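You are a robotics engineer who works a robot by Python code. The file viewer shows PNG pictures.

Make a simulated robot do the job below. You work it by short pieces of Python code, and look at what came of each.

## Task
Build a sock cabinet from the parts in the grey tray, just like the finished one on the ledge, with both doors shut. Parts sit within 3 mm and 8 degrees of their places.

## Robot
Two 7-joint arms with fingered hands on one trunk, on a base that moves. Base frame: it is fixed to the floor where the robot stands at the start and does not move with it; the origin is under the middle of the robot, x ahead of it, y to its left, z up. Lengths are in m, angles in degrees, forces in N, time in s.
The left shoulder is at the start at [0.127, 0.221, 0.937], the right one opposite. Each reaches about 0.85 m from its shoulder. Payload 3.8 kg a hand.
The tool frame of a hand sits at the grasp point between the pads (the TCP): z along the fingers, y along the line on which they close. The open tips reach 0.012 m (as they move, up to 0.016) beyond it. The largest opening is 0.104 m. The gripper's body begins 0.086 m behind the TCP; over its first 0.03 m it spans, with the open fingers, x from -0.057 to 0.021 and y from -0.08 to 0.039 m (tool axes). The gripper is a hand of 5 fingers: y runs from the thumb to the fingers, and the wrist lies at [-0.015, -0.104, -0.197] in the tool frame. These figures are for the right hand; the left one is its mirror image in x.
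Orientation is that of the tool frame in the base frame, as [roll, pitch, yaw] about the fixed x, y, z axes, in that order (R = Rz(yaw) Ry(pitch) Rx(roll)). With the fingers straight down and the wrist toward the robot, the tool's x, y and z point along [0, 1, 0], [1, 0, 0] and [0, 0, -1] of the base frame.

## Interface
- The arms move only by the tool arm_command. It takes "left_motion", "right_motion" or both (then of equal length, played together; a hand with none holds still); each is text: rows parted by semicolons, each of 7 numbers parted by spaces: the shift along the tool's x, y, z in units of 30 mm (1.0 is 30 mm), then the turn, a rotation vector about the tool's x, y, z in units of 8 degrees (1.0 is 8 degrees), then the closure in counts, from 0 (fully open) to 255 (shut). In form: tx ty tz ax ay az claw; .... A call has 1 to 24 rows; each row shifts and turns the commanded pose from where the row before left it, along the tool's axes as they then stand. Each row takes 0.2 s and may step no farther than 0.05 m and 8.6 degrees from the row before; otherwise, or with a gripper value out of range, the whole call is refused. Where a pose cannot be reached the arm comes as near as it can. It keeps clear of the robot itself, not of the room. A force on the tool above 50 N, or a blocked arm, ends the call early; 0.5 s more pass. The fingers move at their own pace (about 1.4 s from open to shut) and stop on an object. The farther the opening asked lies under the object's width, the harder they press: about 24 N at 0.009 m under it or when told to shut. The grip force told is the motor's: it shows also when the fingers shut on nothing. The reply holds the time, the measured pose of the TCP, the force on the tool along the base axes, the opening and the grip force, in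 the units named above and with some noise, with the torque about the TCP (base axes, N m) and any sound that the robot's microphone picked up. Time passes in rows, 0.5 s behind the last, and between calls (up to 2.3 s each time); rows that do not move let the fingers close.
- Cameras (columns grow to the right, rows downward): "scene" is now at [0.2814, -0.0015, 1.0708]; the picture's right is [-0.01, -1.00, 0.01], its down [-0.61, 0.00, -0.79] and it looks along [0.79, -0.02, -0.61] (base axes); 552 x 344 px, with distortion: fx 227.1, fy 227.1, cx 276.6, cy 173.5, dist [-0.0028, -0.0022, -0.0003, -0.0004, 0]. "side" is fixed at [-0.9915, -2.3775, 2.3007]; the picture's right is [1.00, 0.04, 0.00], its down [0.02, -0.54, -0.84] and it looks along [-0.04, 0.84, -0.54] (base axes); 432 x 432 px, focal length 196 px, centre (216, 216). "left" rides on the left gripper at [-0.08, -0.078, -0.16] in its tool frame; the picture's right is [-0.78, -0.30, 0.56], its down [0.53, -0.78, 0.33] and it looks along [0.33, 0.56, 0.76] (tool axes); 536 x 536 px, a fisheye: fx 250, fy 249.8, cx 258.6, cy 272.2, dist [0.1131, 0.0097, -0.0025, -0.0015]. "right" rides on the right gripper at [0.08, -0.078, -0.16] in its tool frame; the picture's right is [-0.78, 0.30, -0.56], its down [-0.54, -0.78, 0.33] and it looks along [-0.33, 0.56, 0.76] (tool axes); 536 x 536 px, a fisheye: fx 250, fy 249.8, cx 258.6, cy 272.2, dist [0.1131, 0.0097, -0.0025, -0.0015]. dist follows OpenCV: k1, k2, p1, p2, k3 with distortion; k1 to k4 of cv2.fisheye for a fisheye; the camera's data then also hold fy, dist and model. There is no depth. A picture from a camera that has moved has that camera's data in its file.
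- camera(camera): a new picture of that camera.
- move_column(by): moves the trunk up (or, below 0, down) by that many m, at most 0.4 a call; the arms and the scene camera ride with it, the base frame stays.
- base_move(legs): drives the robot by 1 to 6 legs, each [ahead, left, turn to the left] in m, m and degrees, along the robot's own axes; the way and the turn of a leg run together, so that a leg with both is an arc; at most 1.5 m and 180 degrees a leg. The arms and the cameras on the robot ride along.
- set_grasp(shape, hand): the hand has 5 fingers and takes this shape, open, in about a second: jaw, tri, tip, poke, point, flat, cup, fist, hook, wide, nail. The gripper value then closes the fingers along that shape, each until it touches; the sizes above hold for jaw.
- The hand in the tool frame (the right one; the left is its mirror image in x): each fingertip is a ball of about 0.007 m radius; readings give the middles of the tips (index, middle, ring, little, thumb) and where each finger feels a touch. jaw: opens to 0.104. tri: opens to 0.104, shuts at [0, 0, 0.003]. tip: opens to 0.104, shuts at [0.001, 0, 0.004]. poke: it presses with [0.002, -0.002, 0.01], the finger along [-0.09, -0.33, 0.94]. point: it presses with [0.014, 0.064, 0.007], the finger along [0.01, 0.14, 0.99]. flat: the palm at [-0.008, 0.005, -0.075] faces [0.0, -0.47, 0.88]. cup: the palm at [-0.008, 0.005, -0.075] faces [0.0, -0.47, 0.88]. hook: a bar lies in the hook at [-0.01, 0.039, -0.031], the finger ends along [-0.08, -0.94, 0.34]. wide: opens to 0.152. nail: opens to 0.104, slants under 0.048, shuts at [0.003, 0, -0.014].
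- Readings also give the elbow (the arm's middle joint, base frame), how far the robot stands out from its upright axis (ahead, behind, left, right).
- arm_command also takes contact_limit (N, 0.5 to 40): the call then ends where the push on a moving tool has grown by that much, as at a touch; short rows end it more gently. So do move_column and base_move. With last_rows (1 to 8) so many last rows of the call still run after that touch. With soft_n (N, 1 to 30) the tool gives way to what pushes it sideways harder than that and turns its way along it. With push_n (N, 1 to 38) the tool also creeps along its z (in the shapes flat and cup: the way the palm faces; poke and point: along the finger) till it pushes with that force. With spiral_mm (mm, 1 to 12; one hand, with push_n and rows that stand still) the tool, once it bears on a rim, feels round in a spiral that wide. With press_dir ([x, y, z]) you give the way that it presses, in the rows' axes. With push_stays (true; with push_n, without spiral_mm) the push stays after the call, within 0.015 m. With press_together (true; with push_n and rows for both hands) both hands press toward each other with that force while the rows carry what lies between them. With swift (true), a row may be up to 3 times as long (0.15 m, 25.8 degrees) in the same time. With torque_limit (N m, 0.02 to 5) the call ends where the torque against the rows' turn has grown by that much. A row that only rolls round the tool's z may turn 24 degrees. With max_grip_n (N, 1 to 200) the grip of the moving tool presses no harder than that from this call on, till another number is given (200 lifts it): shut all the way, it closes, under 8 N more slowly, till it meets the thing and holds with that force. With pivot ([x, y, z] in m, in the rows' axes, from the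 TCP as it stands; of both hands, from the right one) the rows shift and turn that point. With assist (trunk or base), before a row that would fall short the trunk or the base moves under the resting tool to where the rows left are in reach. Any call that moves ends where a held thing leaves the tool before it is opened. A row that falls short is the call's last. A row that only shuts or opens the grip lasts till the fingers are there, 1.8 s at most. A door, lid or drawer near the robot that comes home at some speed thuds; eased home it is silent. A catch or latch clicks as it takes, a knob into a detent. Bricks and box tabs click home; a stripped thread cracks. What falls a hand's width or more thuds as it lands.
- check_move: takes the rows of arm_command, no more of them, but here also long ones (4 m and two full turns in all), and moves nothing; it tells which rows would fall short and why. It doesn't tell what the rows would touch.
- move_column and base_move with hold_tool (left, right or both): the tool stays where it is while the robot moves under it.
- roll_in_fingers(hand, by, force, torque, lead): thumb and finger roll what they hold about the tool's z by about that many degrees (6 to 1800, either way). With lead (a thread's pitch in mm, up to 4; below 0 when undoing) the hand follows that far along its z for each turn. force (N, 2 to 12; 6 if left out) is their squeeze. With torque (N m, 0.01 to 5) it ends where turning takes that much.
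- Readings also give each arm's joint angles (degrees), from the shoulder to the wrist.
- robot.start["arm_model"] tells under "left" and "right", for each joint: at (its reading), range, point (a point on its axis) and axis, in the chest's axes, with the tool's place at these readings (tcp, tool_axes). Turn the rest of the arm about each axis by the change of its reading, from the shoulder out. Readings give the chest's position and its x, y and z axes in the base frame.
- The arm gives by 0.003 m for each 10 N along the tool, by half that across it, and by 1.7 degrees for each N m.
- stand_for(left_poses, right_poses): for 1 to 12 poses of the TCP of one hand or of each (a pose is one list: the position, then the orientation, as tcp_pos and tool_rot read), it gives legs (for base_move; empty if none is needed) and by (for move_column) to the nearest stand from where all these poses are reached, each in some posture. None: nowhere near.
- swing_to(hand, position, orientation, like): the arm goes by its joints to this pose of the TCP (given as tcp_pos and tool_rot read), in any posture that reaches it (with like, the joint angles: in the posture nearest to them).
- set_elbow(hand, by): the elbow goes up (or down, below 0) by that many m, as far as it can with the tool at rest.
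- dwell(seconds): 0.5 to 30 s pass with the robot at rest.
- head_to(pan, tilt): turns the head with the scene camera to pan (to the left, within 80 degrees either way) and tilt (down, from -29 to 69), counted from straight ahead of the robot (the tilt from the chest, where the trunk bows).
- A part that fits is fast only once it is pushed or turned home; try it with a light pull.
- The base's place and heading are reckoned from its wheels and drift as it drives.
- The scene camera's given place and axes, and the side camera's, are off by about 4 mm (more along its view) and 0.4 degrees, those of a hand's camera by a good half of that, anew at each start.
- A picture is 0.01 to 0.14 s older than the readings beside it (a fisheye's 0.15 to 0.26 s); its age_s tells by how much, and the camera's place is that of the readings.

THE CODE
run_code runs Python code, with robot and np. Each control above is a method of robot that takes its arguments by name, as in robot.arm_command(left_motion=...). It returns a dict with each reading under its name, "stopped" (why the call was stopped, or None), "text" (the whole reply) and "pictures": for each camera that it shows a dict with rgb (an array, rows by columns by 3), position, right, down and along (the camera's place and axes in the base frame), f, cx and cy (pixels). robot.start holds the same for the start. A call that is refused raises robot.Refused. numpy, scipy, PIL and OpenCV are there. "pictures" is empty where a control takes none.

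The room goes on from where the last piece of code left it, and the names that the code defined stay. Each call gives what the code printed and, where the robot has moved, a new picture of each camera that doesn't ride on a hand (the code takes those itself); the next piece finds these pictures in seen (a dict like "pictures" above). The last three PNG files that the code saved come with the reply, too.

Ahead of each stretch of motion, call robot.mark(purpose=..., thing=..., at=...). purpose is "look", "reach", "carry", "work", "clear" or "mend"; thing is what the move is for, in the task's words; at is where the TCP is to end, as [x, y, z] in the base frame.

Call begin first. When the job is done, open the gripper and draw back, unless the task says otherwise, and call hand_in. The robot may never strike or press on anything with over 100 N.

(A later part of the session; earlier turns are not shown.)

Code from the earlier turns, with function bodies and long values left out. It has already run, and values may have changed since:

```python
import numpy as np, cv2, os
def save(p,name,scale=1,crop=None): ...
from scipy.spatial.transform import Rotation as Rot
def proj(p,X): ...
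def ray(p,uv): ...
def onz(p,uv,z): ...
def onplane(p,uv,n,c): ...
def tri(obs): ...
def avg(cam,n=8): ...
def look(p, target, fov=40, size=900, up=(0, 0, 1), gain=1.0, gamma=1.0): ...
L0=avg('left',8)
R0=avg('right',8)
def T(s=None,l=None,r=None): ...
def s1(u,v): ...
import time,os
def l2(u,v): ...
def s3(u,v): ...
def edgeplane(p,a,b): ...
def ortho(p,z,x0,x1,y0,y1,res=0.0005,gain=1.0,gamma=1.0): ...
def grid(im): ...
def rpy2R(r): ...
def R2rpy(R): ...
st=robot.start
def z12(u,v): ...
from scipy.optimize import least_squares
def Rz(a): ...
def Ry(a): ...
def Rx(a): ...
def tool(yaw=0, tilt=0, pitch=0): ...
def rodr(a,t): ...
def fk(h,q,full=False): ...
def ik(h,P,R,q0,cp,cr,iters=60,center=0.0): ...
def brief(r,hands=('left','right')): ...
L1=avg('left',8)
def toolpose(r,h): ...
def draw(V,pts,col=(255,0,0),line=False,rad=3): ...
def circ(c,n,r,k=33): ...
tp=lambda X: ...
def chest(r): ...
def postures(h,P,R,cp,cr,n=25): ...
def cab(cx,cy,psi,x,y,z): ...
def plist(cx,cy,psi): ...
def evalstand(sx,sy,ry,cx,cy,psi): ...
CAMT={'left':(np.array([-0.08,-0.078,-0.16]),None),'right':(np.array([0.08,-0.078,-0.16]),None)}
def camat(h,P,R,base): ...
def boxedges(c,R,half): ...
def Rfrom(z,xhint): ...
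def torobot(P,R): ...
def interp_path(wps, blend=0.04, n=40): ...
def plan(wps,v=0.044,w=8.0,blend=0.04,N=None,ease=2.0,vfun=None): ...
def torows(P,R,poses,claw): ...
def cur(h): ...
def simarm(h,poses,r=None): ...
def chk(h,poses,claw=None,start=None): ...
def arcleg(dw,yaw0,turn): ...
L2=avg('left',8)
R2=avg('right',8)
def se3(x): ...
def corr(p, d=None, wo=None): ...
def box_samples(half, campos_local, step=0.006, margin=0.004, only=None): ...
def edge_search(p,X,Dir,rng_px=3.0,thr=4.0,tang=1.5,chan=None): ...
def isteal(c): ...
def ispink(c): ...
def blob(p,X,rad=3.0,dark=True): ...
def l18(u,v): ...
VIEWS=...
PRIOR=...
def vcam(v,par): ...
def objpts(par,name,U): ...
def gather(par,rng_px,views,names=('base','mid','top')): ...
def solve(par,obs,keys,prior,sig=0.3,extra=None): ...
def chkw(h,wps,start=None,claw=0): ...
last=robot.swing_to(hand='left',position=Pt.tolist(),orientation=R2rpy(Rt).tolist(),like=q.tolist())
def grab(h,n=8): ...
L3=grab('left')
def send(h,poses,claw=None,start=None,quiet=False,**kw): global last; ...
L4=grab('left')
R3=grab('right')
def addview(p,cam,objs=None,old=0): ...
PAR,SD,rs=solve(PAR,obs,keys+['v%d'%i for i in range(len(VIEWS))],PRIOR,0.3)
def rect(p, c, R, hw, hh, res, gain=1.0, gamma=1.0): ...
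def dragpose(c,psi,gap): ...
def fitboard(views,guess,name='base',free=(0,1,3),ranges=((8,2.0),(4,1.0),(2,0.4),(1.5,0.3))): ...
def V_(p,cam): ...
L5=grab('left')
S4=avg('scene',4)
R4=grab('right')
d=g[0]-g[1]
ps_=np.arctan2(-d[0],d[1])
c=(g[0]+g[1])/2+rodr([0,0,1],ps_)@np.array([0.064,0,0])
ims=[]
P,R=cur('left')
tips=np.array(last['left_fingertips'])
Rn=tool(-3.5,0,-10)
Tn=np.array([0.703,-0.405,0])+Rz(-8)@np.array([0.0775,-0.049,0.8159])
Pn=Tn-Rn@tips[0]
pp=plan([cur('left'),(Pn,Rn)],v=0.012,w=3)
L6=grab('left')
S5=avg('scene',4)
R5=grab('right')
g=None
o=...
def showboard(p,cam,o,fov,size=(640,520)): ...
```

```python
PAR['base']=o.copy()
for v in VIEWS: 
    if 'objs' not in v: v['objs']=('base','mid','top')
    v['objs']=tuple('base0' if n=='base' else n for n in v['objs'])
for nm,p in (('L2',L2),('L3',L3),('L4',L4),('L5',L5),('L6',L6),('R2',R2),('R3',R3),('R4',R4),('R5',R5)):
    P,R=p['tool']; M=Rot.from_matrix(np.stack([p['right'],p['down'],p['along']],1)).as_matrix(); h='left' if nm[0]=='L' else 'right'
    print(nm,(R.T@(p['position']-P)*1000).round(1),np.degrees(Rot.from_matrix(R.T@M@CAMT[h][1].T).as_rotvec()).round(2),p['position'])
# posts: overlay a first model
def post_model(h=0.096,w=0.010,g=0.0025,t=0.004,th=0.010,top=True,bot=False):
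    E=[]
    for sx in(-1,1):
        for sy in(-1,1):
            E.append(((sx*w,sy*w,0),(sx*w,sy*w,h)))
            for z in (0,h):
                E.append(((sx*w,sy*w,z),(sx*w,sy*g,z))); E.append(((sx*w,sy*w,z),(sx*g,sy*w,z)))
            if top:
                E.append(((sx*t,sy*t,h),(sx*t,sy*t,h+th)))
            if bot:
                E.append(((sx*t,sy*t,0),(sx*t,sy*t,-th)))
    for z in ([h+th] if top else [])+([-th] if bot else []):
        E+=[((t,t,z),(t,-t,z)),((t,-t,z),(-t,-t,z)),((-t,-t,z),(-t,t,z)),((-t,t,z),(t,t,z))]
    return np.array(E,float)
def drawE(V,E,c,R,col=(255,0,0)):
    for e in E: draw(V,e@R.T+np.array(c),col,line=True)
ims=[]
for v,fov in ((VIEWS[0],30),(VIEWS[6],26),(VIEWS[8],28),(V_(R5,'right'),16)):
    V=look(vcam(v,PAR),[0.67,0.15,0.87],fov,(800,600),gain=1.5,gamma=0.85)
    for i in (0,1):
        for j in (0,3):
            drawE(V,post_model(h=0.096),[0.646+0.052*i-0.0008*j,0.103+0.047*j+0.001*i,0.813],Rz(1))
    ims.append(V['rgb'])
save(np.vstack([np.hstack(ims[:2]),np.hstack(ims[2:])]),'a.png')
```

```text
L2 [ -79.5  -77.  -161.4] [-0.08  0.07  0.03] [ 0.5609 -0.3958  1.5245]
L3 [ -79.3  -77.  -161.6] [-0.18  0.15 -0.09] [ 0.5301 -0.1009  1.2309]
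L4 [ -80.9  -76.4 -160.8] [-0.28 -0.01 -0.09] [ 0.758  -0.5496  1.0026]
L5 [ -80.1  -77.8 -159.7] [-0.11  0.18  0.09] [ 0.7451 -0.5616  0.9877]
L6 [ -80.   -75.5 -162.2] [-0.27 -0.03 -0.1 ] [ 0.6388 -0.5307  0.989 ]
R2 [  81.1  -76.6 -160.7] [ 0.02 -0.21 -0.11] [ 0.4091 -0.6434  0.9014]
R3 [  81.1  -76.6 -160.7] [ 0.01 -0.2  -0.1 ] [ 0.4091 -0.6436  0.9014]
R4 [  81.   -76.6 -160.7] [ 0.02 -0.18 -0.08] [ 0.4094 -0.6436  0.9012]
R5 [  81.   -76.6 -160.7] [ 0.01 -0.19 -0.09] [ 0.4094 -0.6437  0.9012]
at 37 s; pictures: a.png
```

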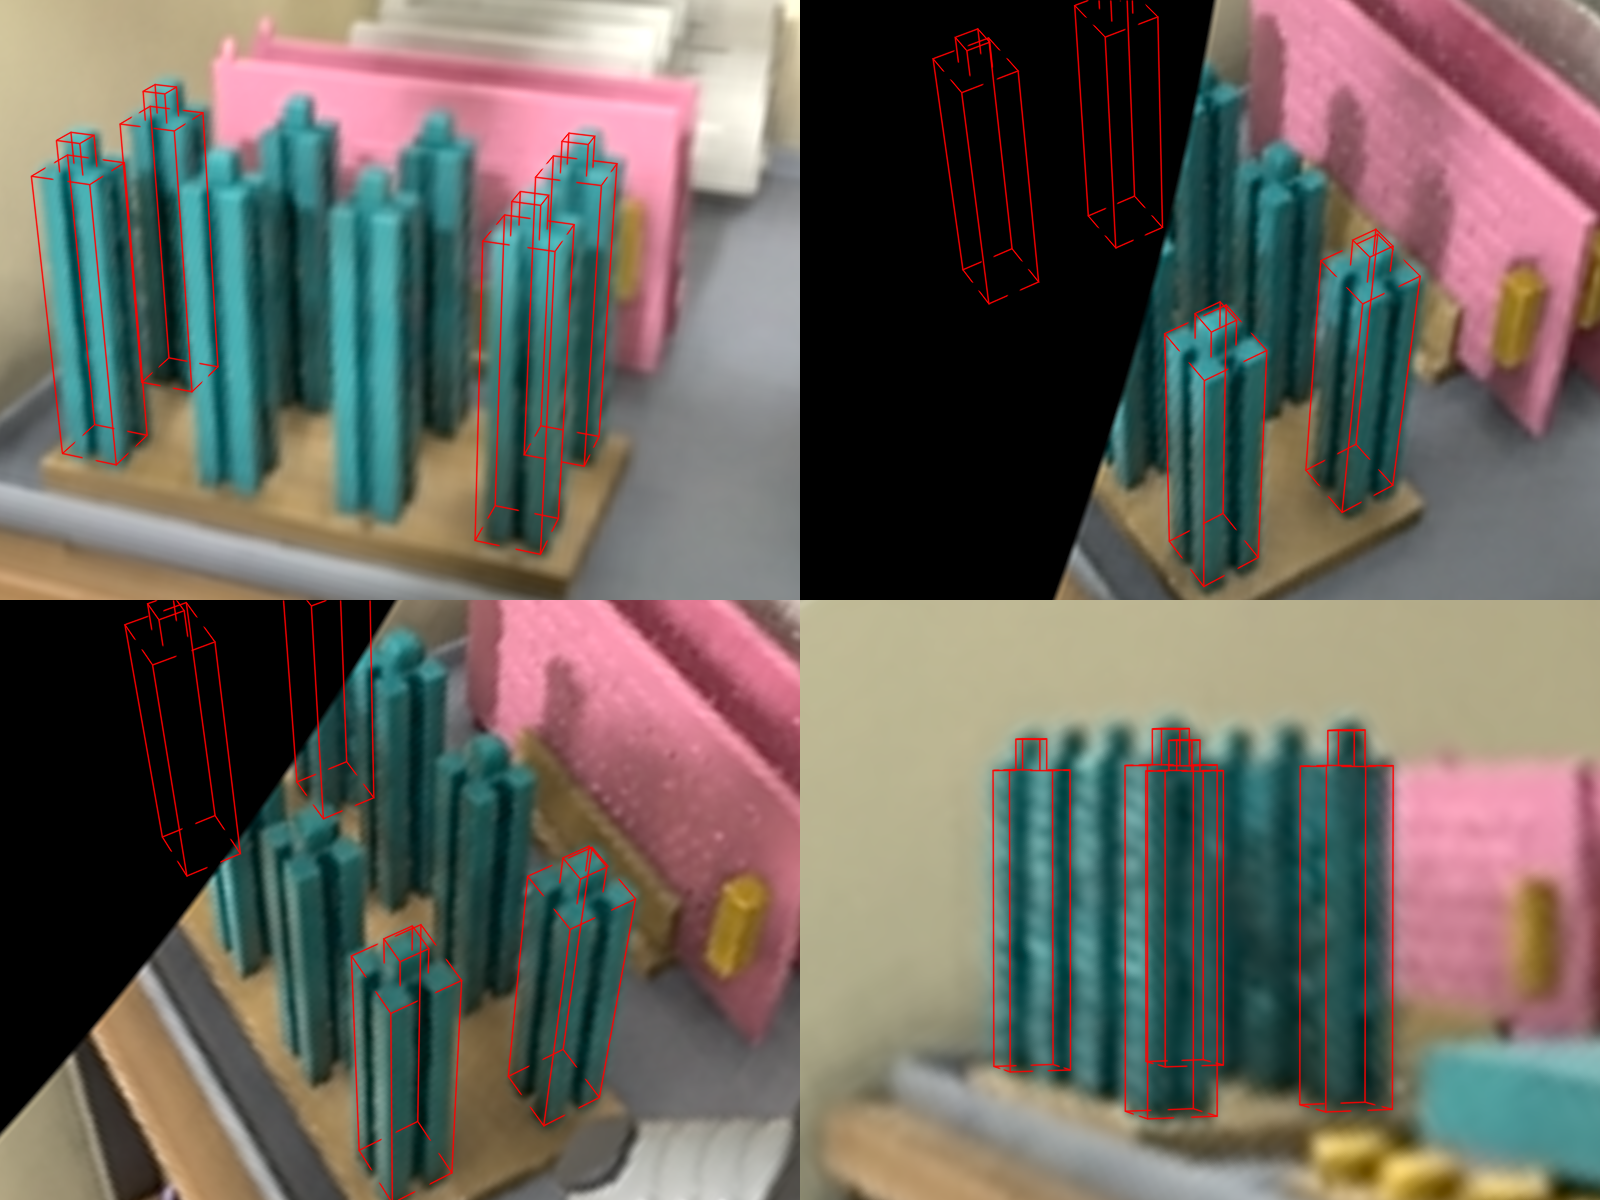

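```python
CMD={}
CMD['left']=None
_send=send
def send(h,poses,claw=None,start=None,quiet=False,**kw):
    st_=start or CMD.get(h) or cur(h)
    r=_send(h,poses,claw,st_,quiet,**kw)
    CMD[h]=cur(h) if (r['stopped'] or 'push_n' in kw or 'soft_n' in kw) else poses[-1]
    return r
def now(h): return CMD.get(h) or cur(h)
P,R=cur('left'); CMD['left']=(P+np.array([0.0007,0.0003,0.0012]),Rot.from_rotvec(np.radians([-0.1,-0.2,0.3])).as_matrix()@R)
robot.mark(purpose='clear',thing='bottom board',at=[0.71,-0.40,0.90])
pp=plan([now('left'),(P+np.array([0.007,-0.002,0.012]),R),(P+np.array([0.012,0.005,0.04]),R),(np.array([0.715,-0.39,0.90]),tool(-3,5,-4))],v=0.03,blend=0.012)
send('left',pp)
robot.mark(purpose='reach',thing='post 1',at=[0.646,0.103,0.90])
last=robot.set_grasp(shape='tri',hand='left'); brief(last,['left']); print(last['left_fingertips'])
L7=grab('left'); R6=grab('right')
save(np.hstack([cv2.resize(L7['rgb'],(700,700),interpolation=cv2.INTER_CUBIC).clip(0,255),look(R6,[0.71,-0.39,0.92],50,700,gain=1.8,gamma=0.8)['rgb']]),'a.png')
```

```text
t=38.4 stopped=None
L pos [0.7155, -0.3896, 0.8991] rot [-175.7, -5.1, 87.1] F [0.9, 0.0, 0.0] T [0.03, 0.0, 0.0] w 0.1517 gf 0.0 q [31.6, 25.1, -42.9, 110.2, 7.1, -100.2, 57.3] elbow [0.5068, -0.0976, 1.0078]
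left joints allow a turn about the tool's z of: [230.0, -30.0]
stops so far: 1
  err mm [ 0.5  0.4 -0.9] deg [0.12 0.29 0.13]
t=39.3 stopped=None
L pos [0.7155, -0.3899, 0.8991] rot [-175.7, -5.1, 87.1] F [-0.2, 0.9, 0.2] T [0.0, 0.0, -0.03] w 0.1044 gf 0.0 q [31.6, 25.1, -42.9, 110.2, 7.1, -100.2, 57.3] elbow [0.5068, -0.0976, 1.0078]
stops so far: 1
[[-0.0089, 0.0614, 0.002], [0.0091, 0.0611, 0.0034], [0.025, -0.0051, -0.0529], [0.0372, -0.0079, -0.0554], [-0.0013, -0.0611, 0.0007]]
at 39 s; pictures: scene, side, a.png
```

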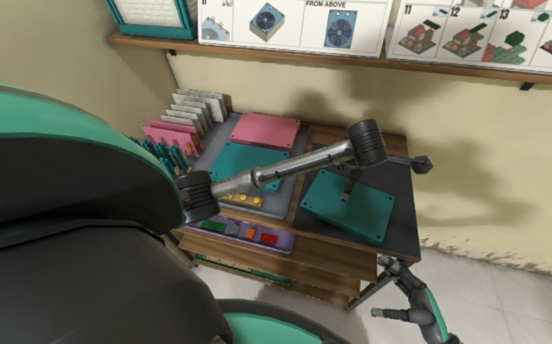

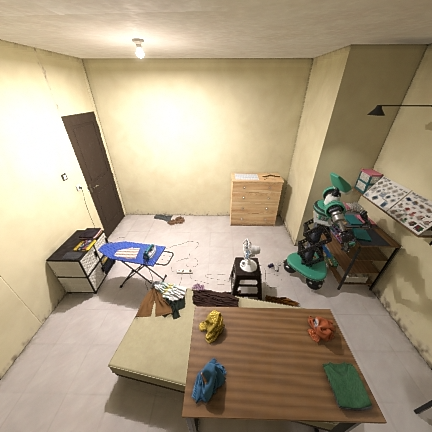

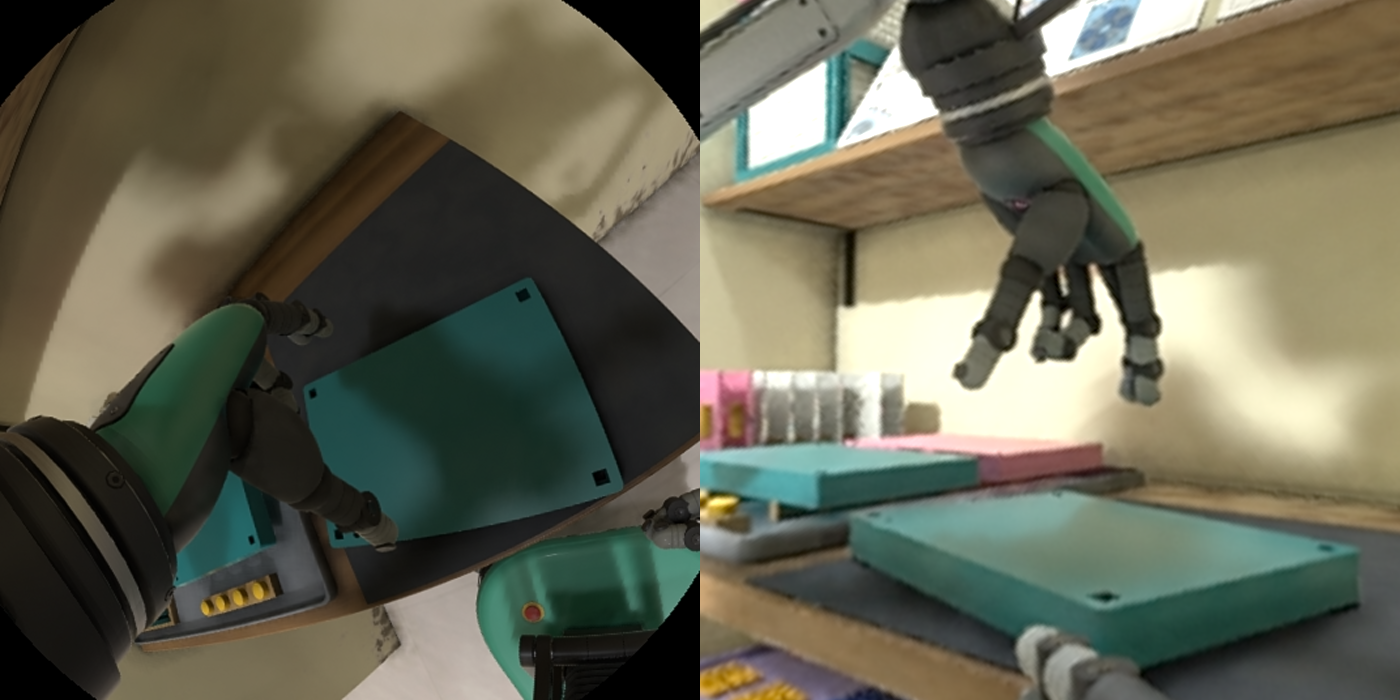

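```python
TILT=36
def postgrasp(c,zsh,yaw,dz=0,tilt=TILT):
    R=tool(yaw,tilt); return np.array([c[0],c[1],zsh-0.013+dz])-R@np.array([0,0,0.003]),R
Ph,Rh=postgrasp((0.646,0.103),0.909,1.0,0.045)
pp=plan([now('left'),(np.array([0.715,-0.20,0.955]),tool(0,22)),(np.array([0.68,0.0,0.965]),tool(0,34)),(Ph,Rh)],blend=0.07)
print(len(pp)); t=robot.check_move(left_motion=';'.join(torows(*now('left'),pp,0)))['text']; print(t[:200])
if t.startswith('every row'):
    send('left',pp,np.minimum(177,np.linspace(25,230,len(pp)))); print(last['left_fingertips'])
    L8=grab('left'); R7=grab('right'); save(L8,'a.png',1.8)
    save(look(R7,[0.66,0.08,0.95],24,700,gain=1.5,gamma=0.8),'b.png')
```

```text
14
every row is in reach
left fingertips at the last pose, as now bent (base frame): [[0.705, 0.097, 0.937], [0.704, 0.112, 0.947], [0.639, 0.091, 1.001], [0.636, 0.099, 1.01], [0.583, 0.1, 0.943]]
t=42.7 stopped=None
L pos [0.6439, 0.102, 0.9405] rot [-179.6, -35.8, 90.8] F [-0.6, -0.5, 0.7] T [0.0, -0.01, 0.01] w 0.0313 gf 0.0 q [8.5, 128.6, -59.7, 136.6, 13.6, -52.2, 92.9] elbow [0.4132, 0.0834, 1.4003]
left joints allow a turn about the tool's z of: [340.0, -70.0]
stops so far: 1
  err mm [-2.1  0.8 -2.9] deg [-0.21  0.32  0.03]
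[[-0.0089, 0.0219, 0.0033], [0.009, 0.0231, 0.0039], [0.0253, -0.0074, -0.0543], [0.0362, -0.0084, -0.0613], [-0.0004, -0.0238, 0.0029]]
at 43 s; pictures: scene, side, a.png, b.png
```

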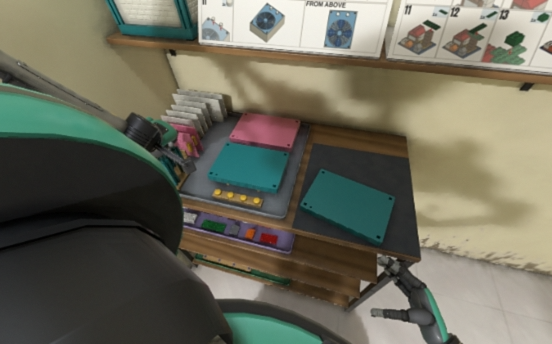

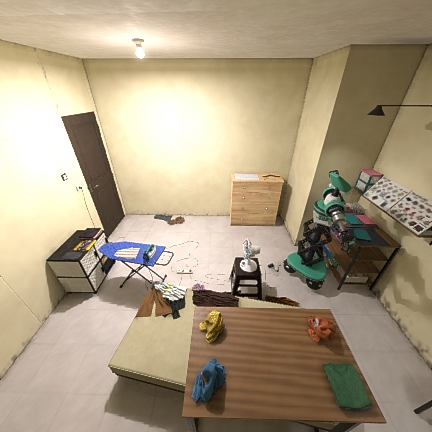

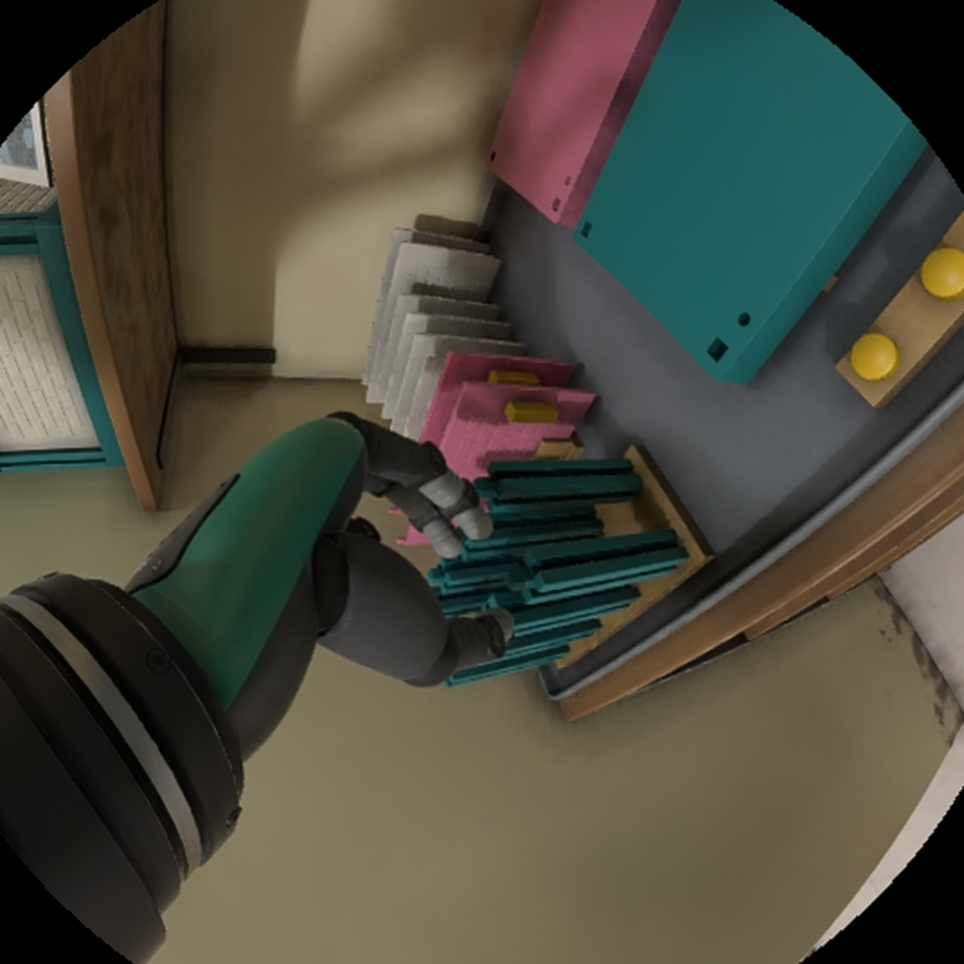

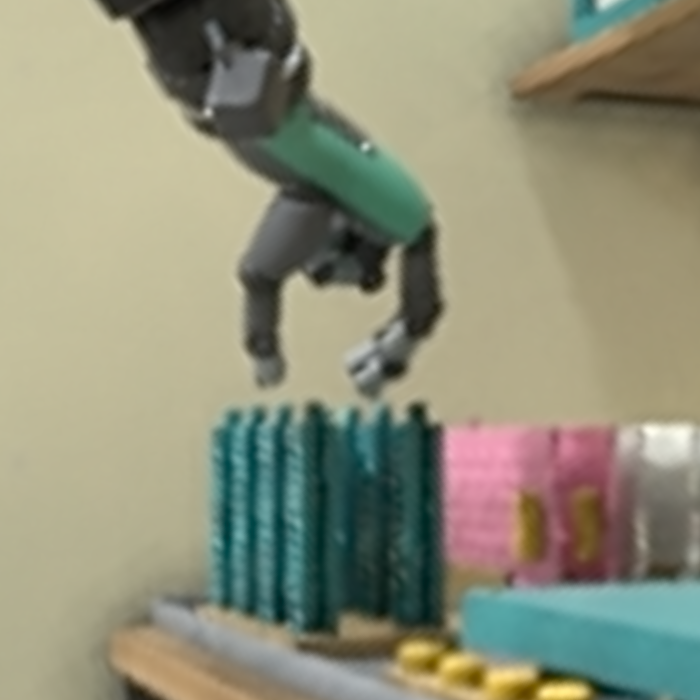

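```python
q=vcam(V_(L8,'left'),PAR)
V=look(q,[0.665,0.105,0.87],42,1100,gain=2.2,gamma=0.8)
save(V,'a.png')
V2=look(q,[0.83,0.13,0.87],50,1000,gain=1.7,gamma=0.9); save(V2,'b.png')
```

```text
at 43 s; pictures: a.png, b.png
```

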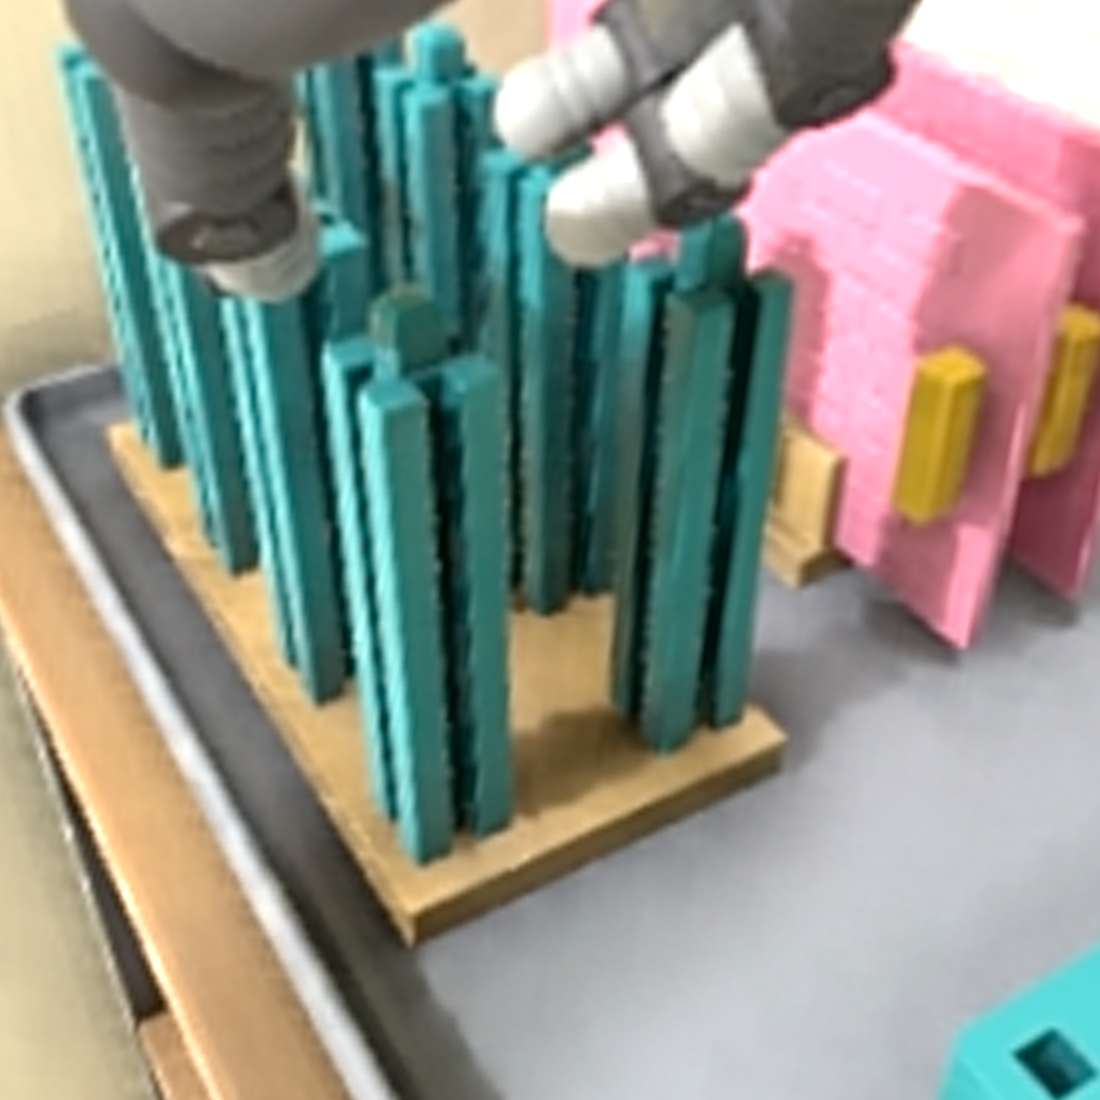

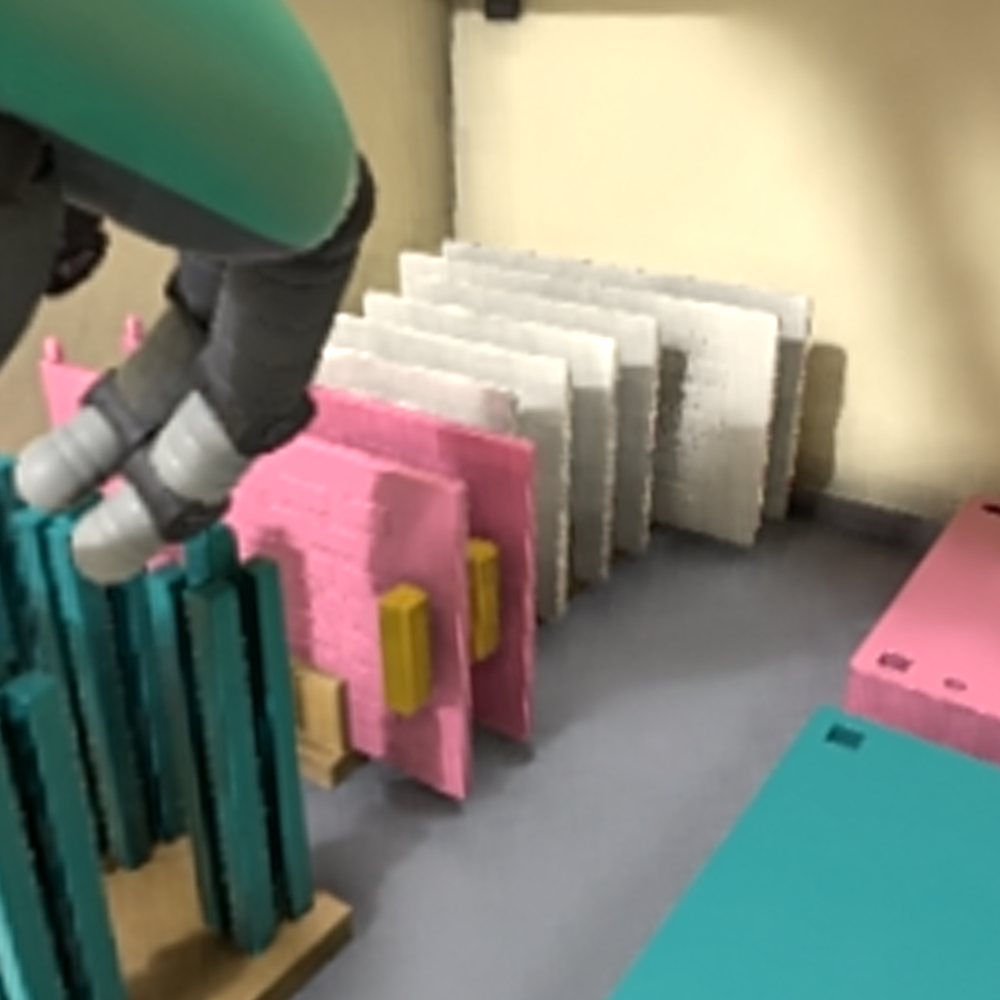

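```python
def bedges(c,h):
    return [np.array([a,b]) for a,b in boxedges(c,np.eye(3),h)]
def model(tp,P):
    B=[];E=[]
    if tp in('board','top'):
        h=P['half']; B=[[0,0,0,*h]]; r=0.004
        for s in(-1,1):
            for z in(-1,1):
                E.append([[-h[0]+r,s*h[1],z*h[2]],[h[0]-r,s*h[1],z*h[2]]]); E.append([[s*h[0],-h[1]+r,z*h[2]],[s*h[0],h[1]-r,z*h[2]]])
        hx,hy,hw=P['hole']
        for sx in(-1,1):
            for sy in(-1,1):
                for s in(-1,1):
                    E.append([[sx*hx-hw,sy*hy+s*hw,h[2]],[sx*hx+hw,sy*hy+s*hw,h[2]]]); E.append([[sx*hx+s*hw,sy*hy-hw,h[2]],[sx*hx+s*hw,sy*hy+hw,h[2]]])
    elif tp=='post':   # origin: middle of the lower shoulder
        w,g,h,t,th=P['post']; m=(w+g)/2; k=(w-g)/2
        for sx in(-1,1):
            for sy in(-1,1):
                B.append([sx*m,sy*m,h/2,k,k,h/2])
                for a,b in((w,w),(w,g),(g,w)): E.append([[sx*a,sy*b,0],[sx*a,sy*b,h]])
                for z in(0,h): E.append([[sx*w,sy*w,z],[sx*w,sy*g,z]]); E.append([[sx*w,sy*w,z],[sx*g,sy*w,z]])
                E.append([[sx*t,sy*t,h],[sx*t,sy*t,h+th-0.002]]); E.append([[sx*t,sy*t,0],[sx*t,sy*t,-th+0.002]])
        B.append([0,0,h/2,0.005,0.005,h/2]); B.append([0,0,h/2,t,t,h/2+th-0.001])
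    elif tp in('side','back','door'):  # origin: middle of the lower edge; y along the length
        th_,L,H=P[tp][:3]; B=[[0,0,H/2,th_/2,L/2,H/2]]; E=bedges([0,0,H/2],[th_/2,L/2,H/2])
    return np.array(B,float),np.array(E,float)
def opose(o): return np.array(o[:3],float),Rot.from_euler('xyz',[o[4],o[5],o[3]]).as_matrix() if len(o)>4 else rodr([0,0,1],o[3])
def mkpose(c,R):
    e=Rot.from_matrix(R).as_euler('xyz'); return np.array([*c,e[2],e[0],e[1]])
TYPE={'base':'board','base0':'board','mid':'board','top':'top'}
def hidden(cam,X,boxes):
    hid=np.zeros(len(X),bool)
    for c,R,B in boxes:
        o=R.T@(cam-c); d=(X-c)@R-o
        d=np.where(np.abs(d)<1e-9,1e-9,d)
        for b in B:
            lo=(b[:3]-(b[3:]-0.0001)-o)/d; hi=(b[:3]+(b[3:]-0.0001)-o)/d
            t0=np.minimum(lo,hi).max(1); t1=np.maximum(lo,hi).min(1); hid|=(t0<t1)&(t0<1)&(t1>0)
    return hid
def iswhite(c): return (c.max(-1)<1.45*c.min(-1)+6)&(c.min(-1)>35)
COL={'board':isteal,'post':isteal,'top':ispink,'door':ispink,'side':iswhite,'back':iswhite}
def samples(P,q,name,occ,pxstep=3.0):
    B,E=model(TYPE[name],P); c,R=opose(P[name]); ei=[];tt=[]
    for i,e in enumerate(E):
        uv=proj(q,e@R.T+c); Lp=np.linalg.norm(uv[1]-uv[0])
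        if Lp<3.5: continue
        n=int(min(max((Lp-3)/pxstep,1),40)); m=min(2.0/Lp,0.5); t=np.linspace(m,1-m,n) if n>1 else np.array([0.5]); ei+=[i]*len(t); tt+=list(t)
    ei=np.array(ei,int); tt=np.array(tt)
    if len(ei)==0: return ei,tt,np.zeros((0,3)),np.zeros((0,3))
    X=(E[ei,0]+(E[ei,1]-E[ei,0])*tt[:,None])@R.T+c; D=(E[ei,1]-E[ei,0])@R.T; D/=np.linalg.norm(D,axis=1,keepdims=True)
    boxes=[(*opose(P[n]),model(TYPE[n],P)[0]) for n in set(list(occ)+[name])]
    ok=~hidden(q['position'],X,boxes)&((X-q['position'])@q['along']>0.02)
    return ei[ok],tt[ok],X[ok],D[ok]
def gather2(P,views,rg,names=None,thr=3.0):
    obs=[]
    for v in views:
        q=vcam(v,P)
        for name in (names or v['objs']):
            if name in v.get('skip',()): continue
            ei,tt,X,D=samples(P,q,name,v.get('occ',v.get('objs',names)))
            if len(ei)<3: continue
            m,n,ok,g,c1,c2=edge_search(q,X,D,rg,thr); f=COL[TYPE[name]]; ok&=f(c1)|f(c2)
            if 'mask' in v: 
                iu=np.clip(m.round().astype(int),0,np.array(v['mask'].shape[::-1])-1); ok&=~v['mask'][iu[:,1],iu[:,0]]
            if ok.sum()>2: obs.append((v,name,ei[ok],tt[ok],m[ok],n[ok],np.minimum(g[ok]/12,1)**0.5))
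    return obs
def solve2(P0,obs,free,prior,sig=0.3,iters=6):
    # free: {key: indices or None}; prior: {key: (mean, sd)}; Gauss-Newton, block-wise numeric Jacobian
    P={k:np.array(v,float) for k,v in P0.items()}; idx=[(k,i) for k,ii in free.items() for i in (range(len(P[k])) if ii is None else ii)]
    shp={'board':('half','hole'),'top':('half','hole'),'post':('post',),'side':('side',),'back':('back',),'door':('door',)}
    def r1(o):
        v,name,ei,tt,m,n,w=o; E=model(TYPE[name],P)[1]; c,R=opose(P[name]); X=(E[ei,0]+(E[ei,1]-E[ei,0])*tt[:,None])@R.T+c
        return ((proj(vcam(v,P),X)-m)*n).sum(1)
    for it in range(iters):
        H=np.zeros((len(idx),)*2); gvec=np.zeros(len(idx)); es=[]
        if it%3==0: Js={}
        for oi,o in enumerate(obs):
            v,name=o[:2]; e=r1(o); es.append(e)
            if oi not in Js:
                dep={name,v['cam'],'v%s'%v.get('id')}|set(shp[TYPE[name]])|({'wo'} if v['old'] else set())
                js=[j for j,(k,i) in enumerate(idx) if k in dep]; J=np.zeros((len(e),len(js)))
                for a,j in enumerate(js):
                    k,i=idx[j]; P[k][i]+=1e-5; J[:,a]=(r1(o)-e)/1e-5; P[k][i]-=1e-5
                Js[oi]=(js,J)
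            js,J=Js[oi]; W=0.25*o[6]**2/(sig**2+e**2)
            if js: H[np.ix_(js,js)]+=J.T@(J*W[:,None]); gvec[js]+=J.T@(W*e)
        for j,(k,i) in enumerate(idx):
            if k in prior:
                mu,sd_=prior[k]; H[j,j]+=1/sd_[i]**2; gvec[j]+=(P[k][i]-mu[i])/sd_[i]**2
            else: H[j,j]+=1/0.05**2
        dx=-np.linalg.solve(H,gvec)
        for j,(k,i) in enumerate(idx): P[k][i]+=dx[j]
    C=np.sqrt(np.diag(np.linalg.inv(H))); SD={}
    for j,(k,i) in enumerate(idx): SD.setdefault(k,np.zeros(len(P[k])))[i]=C[j]
    return P,SD,[r1(o) for o in obs]
def coarse(P,views,name,span=(0.004,0.004,0),step=0.0007,occ=None):
    # shift that puts the most edge strength under the model's edges
    g=[np.arange(-s,s+1e-9,step) if s else [0] for s in span]; G=np.array(np.meshgrid(*g,indexing='ij')).reshape(3,-1).T; sc=np.zeros(len(G))
    for v in views:
        q=vcam(v,P); ei,tt,X,D=samples(P,q,name,occ or v.get('occ',v.get('objs',[name])),4.0)
        if len(ei)<3: continue
        im=cv2.GaussianBlur(np.asarray(q['rgb'],np.float32),(0,0),0.6); gx=cv2.Sobel(im,cv2.CV_32F,1,0,ksize=3)/8; gy=cv2.Sobel(im,cv2.CV_32F,0,1,ksize=3)/8
        msk=cv2.dilate(COL[TYPE[name]](im).astype(np.float32),np.ones((3,3)))
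        uv=proj(q,X); t=proj(q,X+D*0.001)-uv; t/=np.linalg.norm(t,axis=1,keepdims=True); n=np.stack([-t[:,1],t[:,0]],1)
        Jx=[(proj(q,X+np.eye(3)[a]*0.001)-uv)/0.001 for a in range(3)]
        U=(uv[None]+sum(G[:,a,None,None]*Jx[a][None] for a in range(3))).astype(np.float32)
        a=cv2.remap(gx,U[...,0],U[...,1],cv2.INTER_LINEAR); b=cv2.remap(gy,U[...,0],U[...,1],cv2.INTER_LINEAR); mm=cv2.remap(msk,U[...,0],U[...,1],cv2.INTER_LINEAR)
        sc+=(np.sqrt(np.minimum(np.linalg.norm(a*n[None,:,0,None]+b*n[None,:,1,None],axis=2),25))*mm).sum(1)
    o=P[name].copy(); o[:3]+=G[sc.argmax()]; return o
def overlay(v,P,names,target,fov,size=700,gain=1.8,gamma=0.8,occ=None):
    q=vcam(v,P); V=look(q,target,fov,size,gain=gain,gamma=gamma)
    for name in names:
        ei,tt,X,D=samples(P,q,name,occ or names,1.5)
        for a in proj(V,X) if len(X) else []: cv2.circle(V['rgb'],tuple((a*16).astype(int)),14,(255,0,0) if TYPE[name] not in('top','door') else (0,0,255),-1,cv2.LINE_AA,4)
    return V['rgb']
PAR['hole']=np.array([0.064,0.099,0.0043]); PAR['post']=np.array([0.010,0.0035,0.096,0.004,0.010])
RACK=[]
for i in (0,1):
    for j in range(4):
        n='r%d%d'%(i,j); TYPE[n]='post'; PAR[n]=np.array([0.646+0.052*i-0.0008*j,0.103+0.047*j+0.001*i,0.813,np.radians(1),0,0]); RACK.append(n)
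v8=addview(L8,'left',('mid','top')); v6=addview(L6,'left',('base',)); v7=addview(L7,'left',('base','mid')); vr=addview(R7,'right',('base','mid','top')); vs=addview(avg('scene',6),'scene',('base','mid','top'))
def priors():
    pr={k:(np.zeros(len(v)),v) for k,v in PRIOR.items()}; return pr
FREE={k:None for k in ['half','hole','base','base0','mid','top','left','right','scene','wo']+['v%d'%v['id'] for v in VIEWS]}
t0=time.time()
for rg,sg in ((3,0.8),(1.5,0.3)):
    obs=gather2(PAR,VIEWS,rg); PAR,SD,rs=solve2(PAR,obs,FREE,priors(),sg)
print(time.time()-t0)
for k in ['half','hole','base','base0','mid','top','left','right','scene','wo']: print(k,PAR[k],SD[k])
for v in VIEWS: print(v['id'],v['cam'],(PAR['v%d'%v['id']]*1000).round(1),[round(float(np.median(np.abs(e))),2) for o,e in zip(obs,rs) if o[0] is v])
```

```text
5.278013467788696
half [0.0753 0.1102 0.0107] [0.0001 0.0001 0.0001]
hole [0.0642 0.0991 0.0042] [0.0001 0.0002 0.0001]
base [ 0.705  -0.4089  0.8145 -0.2351] [0.0009 0.0006 0.0008 0.0013]
base0 [ 0.8357 -0.4651  0.8141  0.0326] [0.0009 0.0006 0.0008 0.0015]
mid [ 0.7553 -0.1025  0.8285  0.019 ] [0.0008 0.0006 0.0008 0.0013]
top [ 0.9277 -0.099   0.8283  0.0202] [0.0009 0.0006 0.0008 0.0023]
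left [ 0.001  -0.0027  0.0027 -0.0022  0.0008 -0.0034] [0.0008 0.0008 0.0007 0.0009 0.0009 0.0009]
right [ 0.0027  0.0008  0.0014 -0.0067 -0.0008 -0.0015] [0.0009 0.001  0.0009 0.0016 0.0014 0.0012]
scene [ 0.0015  0.0021  0.0047  0.0005  0.0026 -0.0007] [0.0012 0.0012 0.001  0.0014 0.0016 0.0011]
wo [-0.0012 -0.0001 -0.0025] [0.0007 0.0012 0.0011]
0 scene [-0.1  0.1  0.2 -0.3 -0.4  0.6] [0.11, 0.13, 0.13]
1 scene [ 0.  -0.  -0.  -0.   0.3  0.3] [0.1, 0.13, 0.12]
2 scene [ 0.1 -0.  -0.2  0.3  0.4 -1.1] [0.13, 0.12, 0.1]
3 left [ 0.  -0.1 -0.2  0.8 -0.3 -0.9] [0.09, 0.07, 0.1]
4 left [ 0.   0.1 -0.1 -0.2  0.2  0.6] [0.09, 0.11, 0.11]
5 left [-0.1 -0.1  0.3 -0.1 -1.  -1. ] [0.2, 0.19, 0.11]
6 right [-0.1 -0.1  0.  -0.4 -0.4 -0.5] [0.11, 0.09, 0.07]
7 right [ 0.1  0.1  0.1 -0.3  0.5  0.1] [0.17, 0.08, 0.23]
8 left [ 0.3 -0.   0.1  1.1  2.1  2.7] [0.16, 0.09, 0.08]
9 left [-0.6  0.1 -0.3 -1.  -1.4  0.7] [0.11]
10 left [-0.4 -0.1  0.5 -0.5 -0.4 -0.2] [0.06, 0.1]
11 left [ 0.6  0.7 -0.5 -0.9  0.6 -0.3] [0.07]
12 left [ 0.2 -0.6  0.3  0.6  0.3 -1.9] [0.07, 0.13]
13 right [ 0.1  0.1 -0.1  0.1 -0.2  0.3] [0.08, 0.1, 0.26]
14 scene [-0.   0.   0.1  0.1 -0.2  0.2] [0.12, 0.09, 0.12]
at 43 s; pictures: none, as the robot has not moved
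```

```python
L0['tool']=toolpose(st,'left'); L1['tool']=(np.array([0.4049,0.1462,1.3631]),rpy2R([180,0,90]))
V2_=[]
for v in VIEWS:
    w=dict(v)
    if v['cam']=='left': w['p']=camat('left',*v['p']['tool'],v['p'])
    V2_.append(w)
P2=PAR
for rg,sg in ((3,0.8),(1.5,0.3)):
    obs2=gather2(P2,V2_,rg); P2,SD2,rs2=solve2(P2,obs2,FREE,priors(),sg)
for nm,P_ in (('picture pose',PAR),('tool reading',P2)):
    print(nm,sum(((P_['v%d'%v['id']]/PRIOR['v%d'%v['id']])**2).sum() for v in VIEWS if v['cam']=='left').round(1),P_['left'],P_['base'])
v8['occ']=RACK
for n in ('r00','r10','r11','r01'):
    o=coarse(PAR,[v8,VIEWS[8],VIEWS[6],VIEWS[0]],n,(0.004,0.004,0),occ=RACK); print(n,o[:3]-PAR[n][:3]); PAR[n]=o
pv=[dict(v,objs=RACK,occ=RACK) for v in (v8,VIEWS[8],VIEWS[6],VIEWS[0],VIEWS[3],vr)]
pr={n:(PAR[n].copy(),np.array([.003,.003,.003,.05,.01,.01])) for n in RACK}; pr['post']=(PAR['post'].copy(),np.array([.001,.001,.004,.0005,.002]))
for rg,sg in ((2,0.6),(1.5,0.3)):
    obs=gather2(PAR,pv,rg); PAR,SD,rs=solve2(PAR,obs,{**{n:[0,1,2,3] for n in RACK},'post':[0,1,2,3]},pr,sg)
print(PAR['post'],SD['post'])
for n in RACK: print(n,PAR[n][:3],np.degrees(PAR[n][3]).round(1),SD[n][:3])
save(overlay(v8,PAR,RACK,[0.665,0.105,0.87],40,900,gain=2.2),'a.png')
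```

```text
picture pose 28.7 [ 0.001  -0.0027  0.0027 -0.0022  0.0008 -0.0034] [ 0.705  -0.4089  0.8145 -0.2351]
tool reading 15.2 [ 0.0007 -0.0004  0.001  -0.0003 -0.0012 -0.0022] [ 0.7027 -0.4084  0.8149 -0.2383]
r00 [-0.0026  0.0037  0.    ]
r10 [ 0.0002 -0.0005  0.    ]
r11 [0.0023 0.0037 0.    ]
r01 [-0.0005  0.0037  0.    ]
[0.0099 0.0026 0.0973 0.0041 0.01  ] [0.     0.     0.0007 0.0002 0.    ]
r00 [0.6438 0.1079 0.8133] 1.7 [0.0001 0.0002 0.0009]
r01 [0.6449 0.1549 0.813 ] 0.8 [0.0001 0.0002 0.0008]
r02 [0.6439 0.1956 0.8125] 1.6 [0.0002 0.0002 0.0009]
r03 [0.6432 0.2425 0.8127] -2.9 [0.0002 0.0003 0.0012]
r10 [0.6962 0.1013 0.814 ] 2.6 [0.0002 0.0002 0.0008]
r11 [0.6999 0.1549 0.8122] 3.0 [0.0002 0.0003 0.0009]
r12 [0.695  0.1959 0.814 ] -1.5 [0.0002 0.0003 0.0009]
r13 [0.695  0.2438 0.8123] 6.1 [0.0003 0.0004 0.0013]
at 43 s; pictures: a.png
```

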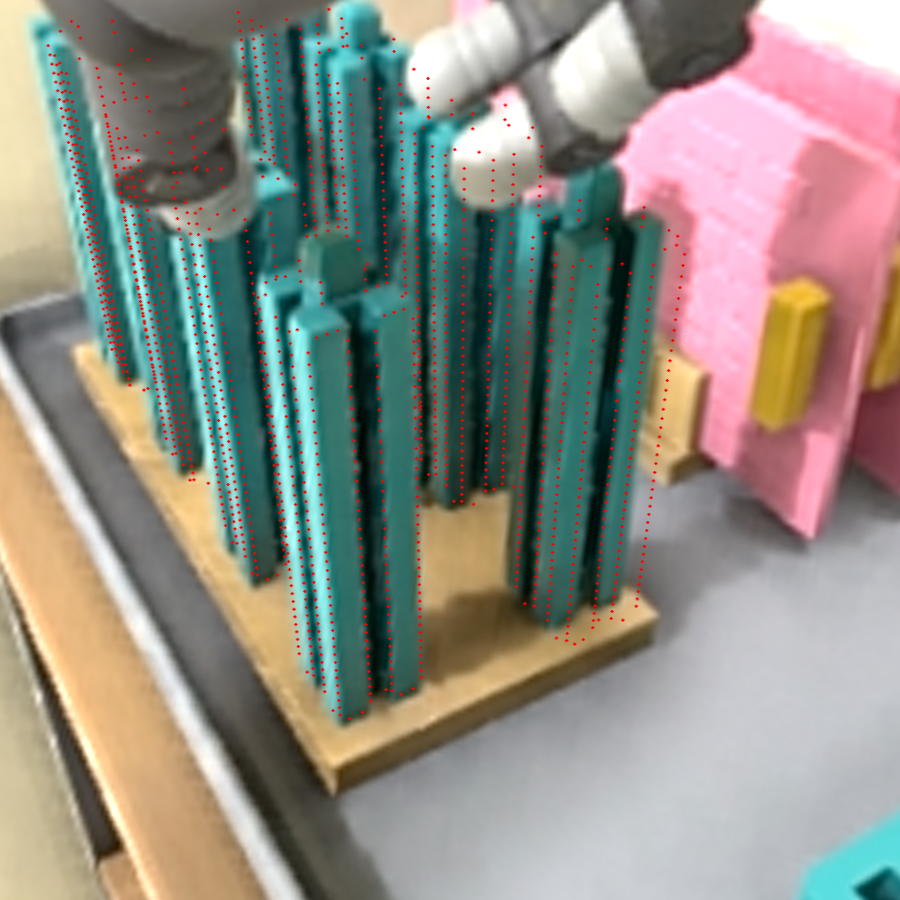

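```python
R0['tool']=toolpose(st,'right')
for v in VIEWS:
    if v['cam'] in('left','right'): v['p']=camat(v['cam'],*v['p']['tool'],v['p'])
for k in P2:
    if k not in RACK and k!='post': PAR[k]=P2[k].copy()
for rg,sg in ((3,0.8),(1.5,0.3)):
    obs=gather2(PAR,VIEWS,rg); PAR,SD,rs=solve2(PAR,obs,FREE,priors(),sg)
for k in ['half','hole','base','mid','top','left','right','scene','wo']: print(k,PAR[k],SD[k])
def grab(h,n=8):
    p=avg(h,n)
    if h in('left','right'): p=camat(h,*cur(h),p); p['tool']=cur(h)
    return p
def setrack(x,y,px,py,z=0.813,yaw=1.2):
    for i in (0,1):
        for j in range(4): PAR['r%d%d'%(i,j)]=np.array([*(np.array([x,y,z])+Rz(yaw)@np.array([px*i,py*j,0])),np.radians(yaw),0,0])
PAR['post']=np.array([0.010,0.003,0.097,0.004,0.010])
setrack(0.644,0.108,0.052,0.046)
pv=[dict(v,objs=RACK,occ=RACK) for v in (v8,VIEWS[8],VIEWS[6],VIEWS[0],VIEWS[3])]
for n in ('r00','r10','r01','r11','r03','r13'):
    o=coarse(PAR,pv,n,(0.005,0.005,0),0.0005,occ=RACK); print(n,o[:3]); PAR[n]=o
save(overlay(v8,PAR,RACK,[0.665,0.105,0.87],40,900,gain=2.2),'a.png')
```

```text
half [0.0752 0.1101 0.0107] [0.0001 0.0001 0.0001]
hole [0.0641 0.099  0.0042] [0.0001 0.0002 0.0001]
base [ 0.7029 -0.4082  0.8157 -0.238 ] [0.0009 0.0006 0.0008 0.0013]
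mid [ 0.7541 -0.1021  0.8298  0.0175] [0.0008 0.0006 0.0008 0.0013]
top [ 0.9262 -0.0989  0.8296  0.0192] [0.0009 0.0006 0.0008 0.0023]
left [ 0.0001 -0.0007  0.0006 -0.0004 -0.0011 -0.0025] [0.0008 0.0008 0.0007 0.0009 0.0009 0.0009]
right [ 0.0019  0.0008 -0.0004 -0.0079  0.0011 -0.0024] [0.0009 0.001  0.0009 0.0016 0.0014 0.0012]
scene [-0.      0.0022  0.0035  0.0006  0.0037  0.0008] [0.0012 0.0012 0.001  0.0014 0.0016 0.0011]
wo [-0.0003  0.0001 -0.0033] [0.0007 0.0012 0.0012]
r00 [0.645 0.113 0.813]
r10 [0.698  0.1041 0.813 ]
r01 [0.6435 0.1535 0.813 ]
r11 [0.6975 0.1601 0.813 ]
r03 [0.6451 0.245  0.813 ]
r13 [0.6971 0.2446 0.813 ]
at 43 s; pictures: a.png
```

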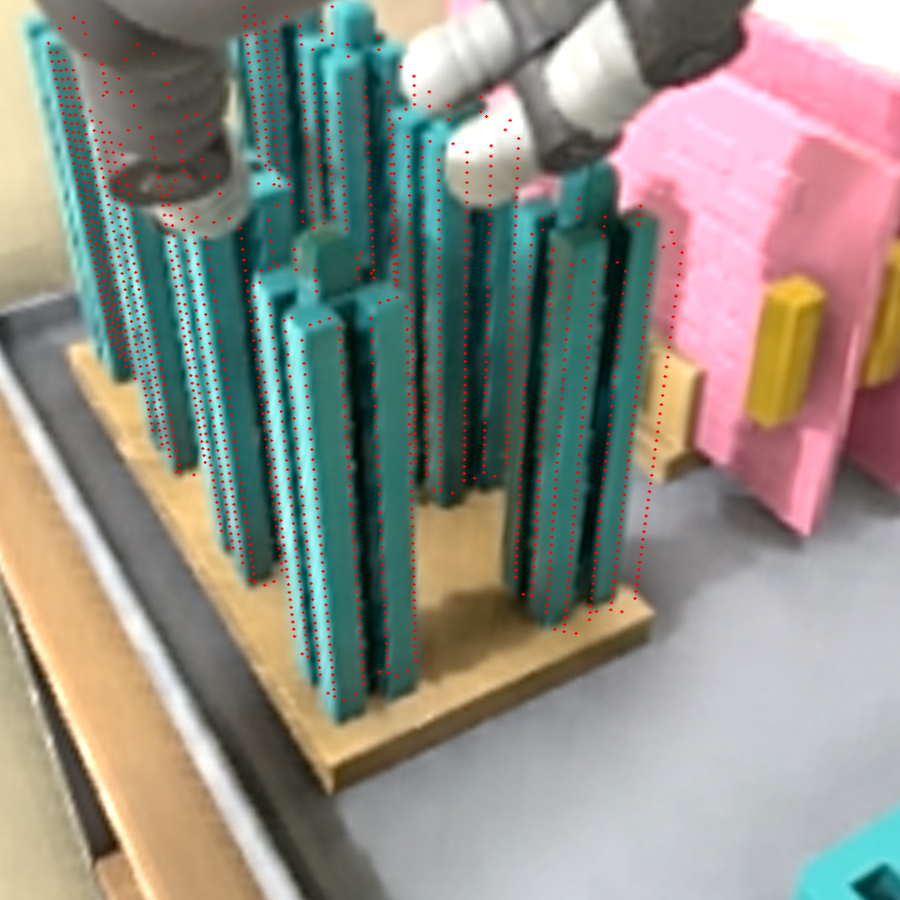

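```python
V=look(vcam(v8,PAR),[0.665,0.105,0.87],40,900)
for z in (0.811,0.813,0.815): print(z,onz(V,[(343,722),(416,692),(550,628),(617,598),(445,507),(255,585),(180,473),(120,383)],z)[:,:2].round(4).tolist())
print(onz(V,[(310,322),(401,297),(255,281),(575,240),(657,213)],0.910)[:,:2].round(4).tolist())
setrack(0.643,0.1055,0.0505,0.0465)
pr={n:(PAR[n].copy(),np.array([.002,.002,.002,.05,.01,.01])) for n in RACK}; pr['post']=(PAR['post'].copy(),np.array([.001,.001,.004,.0005,.002]))
for rg,sg in ((1.5,0.5),(1.2,0.3)):
    obs=gather2(PAR,pv,rg); PAR,SD,rs=solve2(PAR,obs,{**{n:[0,1,2,3] for n in RACK},'post':[0,1,2,3]},pr,sg)
print(PAR['post'],SD['post'])
for n in RACK: print(n,PAR[n][:3],np.degrees(PAR[n][3]).round(1),SD[n][:3])
save(overlay(v8,PAR,RACK,[0.665,0.105,0.87],40,900,gain=2.2),'a.png')
```

```text
0.811 [[0.6351, 0.099], [0.6526, 0.0984], [0.6885, 0.0996], [0.7076, 0.0997], [0.688, 0.1479], [0.6347, 0.1462], [0.6335, 0.1945], [0.6324, 0.2416]]
0.813 [[0.6346, 0.0975], [0.6519, 0.0969], [0.6874, 0.0981], [0.7063, 0.0982], [0.6869, 0.146], [0.6341, 0.1443], [0.6329, 0.1922], [0.6318, 0.2388]]
0.815 [[0.634, 0.096], [0.6511, 0.0955], [0.6863, 0.0966], [0.705, 0.0968], [0.6858, 0.1441], [0.6335, 0.1424], [0.6323, 0.1898], [0.6312, 0.2359]]
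[[0.6373, 0.1035], [0.6541, 0.1028], [0.6343, 0.12], [0.6909, 0.1041], [0.7102, 0.1048]]
[0.0101 0.003  0.0974 0.0042 0.01  ] [0.     0.0001 0.0007 0.0002 0.    ]
r00 [0.6424 0.1059 0.8137] 0.6 [0.0001 0.0002 0.0008]
r01 [0.6416 0.1527 0.8139] 0.8 [0.0001 0.0002 0.0008]
r02 [0.6416 0.1995 0.8139] -1.3 [0.0002 0.0002 0.0009]
r03 [0.6404 0.2459 0.8119] 0.1 [0.0002 0.0002 0.001 ]
r10 [0.6938 0.1061 0.8141] 2.5 [0.0003 0.0003 0.0008]
r11 [0.6925 0.1523 0.8112] 3.8 [0.0002 0.0003 0.0008]
r12 [0.6933 0.2011 0.8122] -2.1 [0.0002 0.0003 0.0009]
r13 [0.6923 0.2466 0.8142] 1.8 [0.0003 0.0003 0.001 ]
at 43 s; pictures: a.png
```

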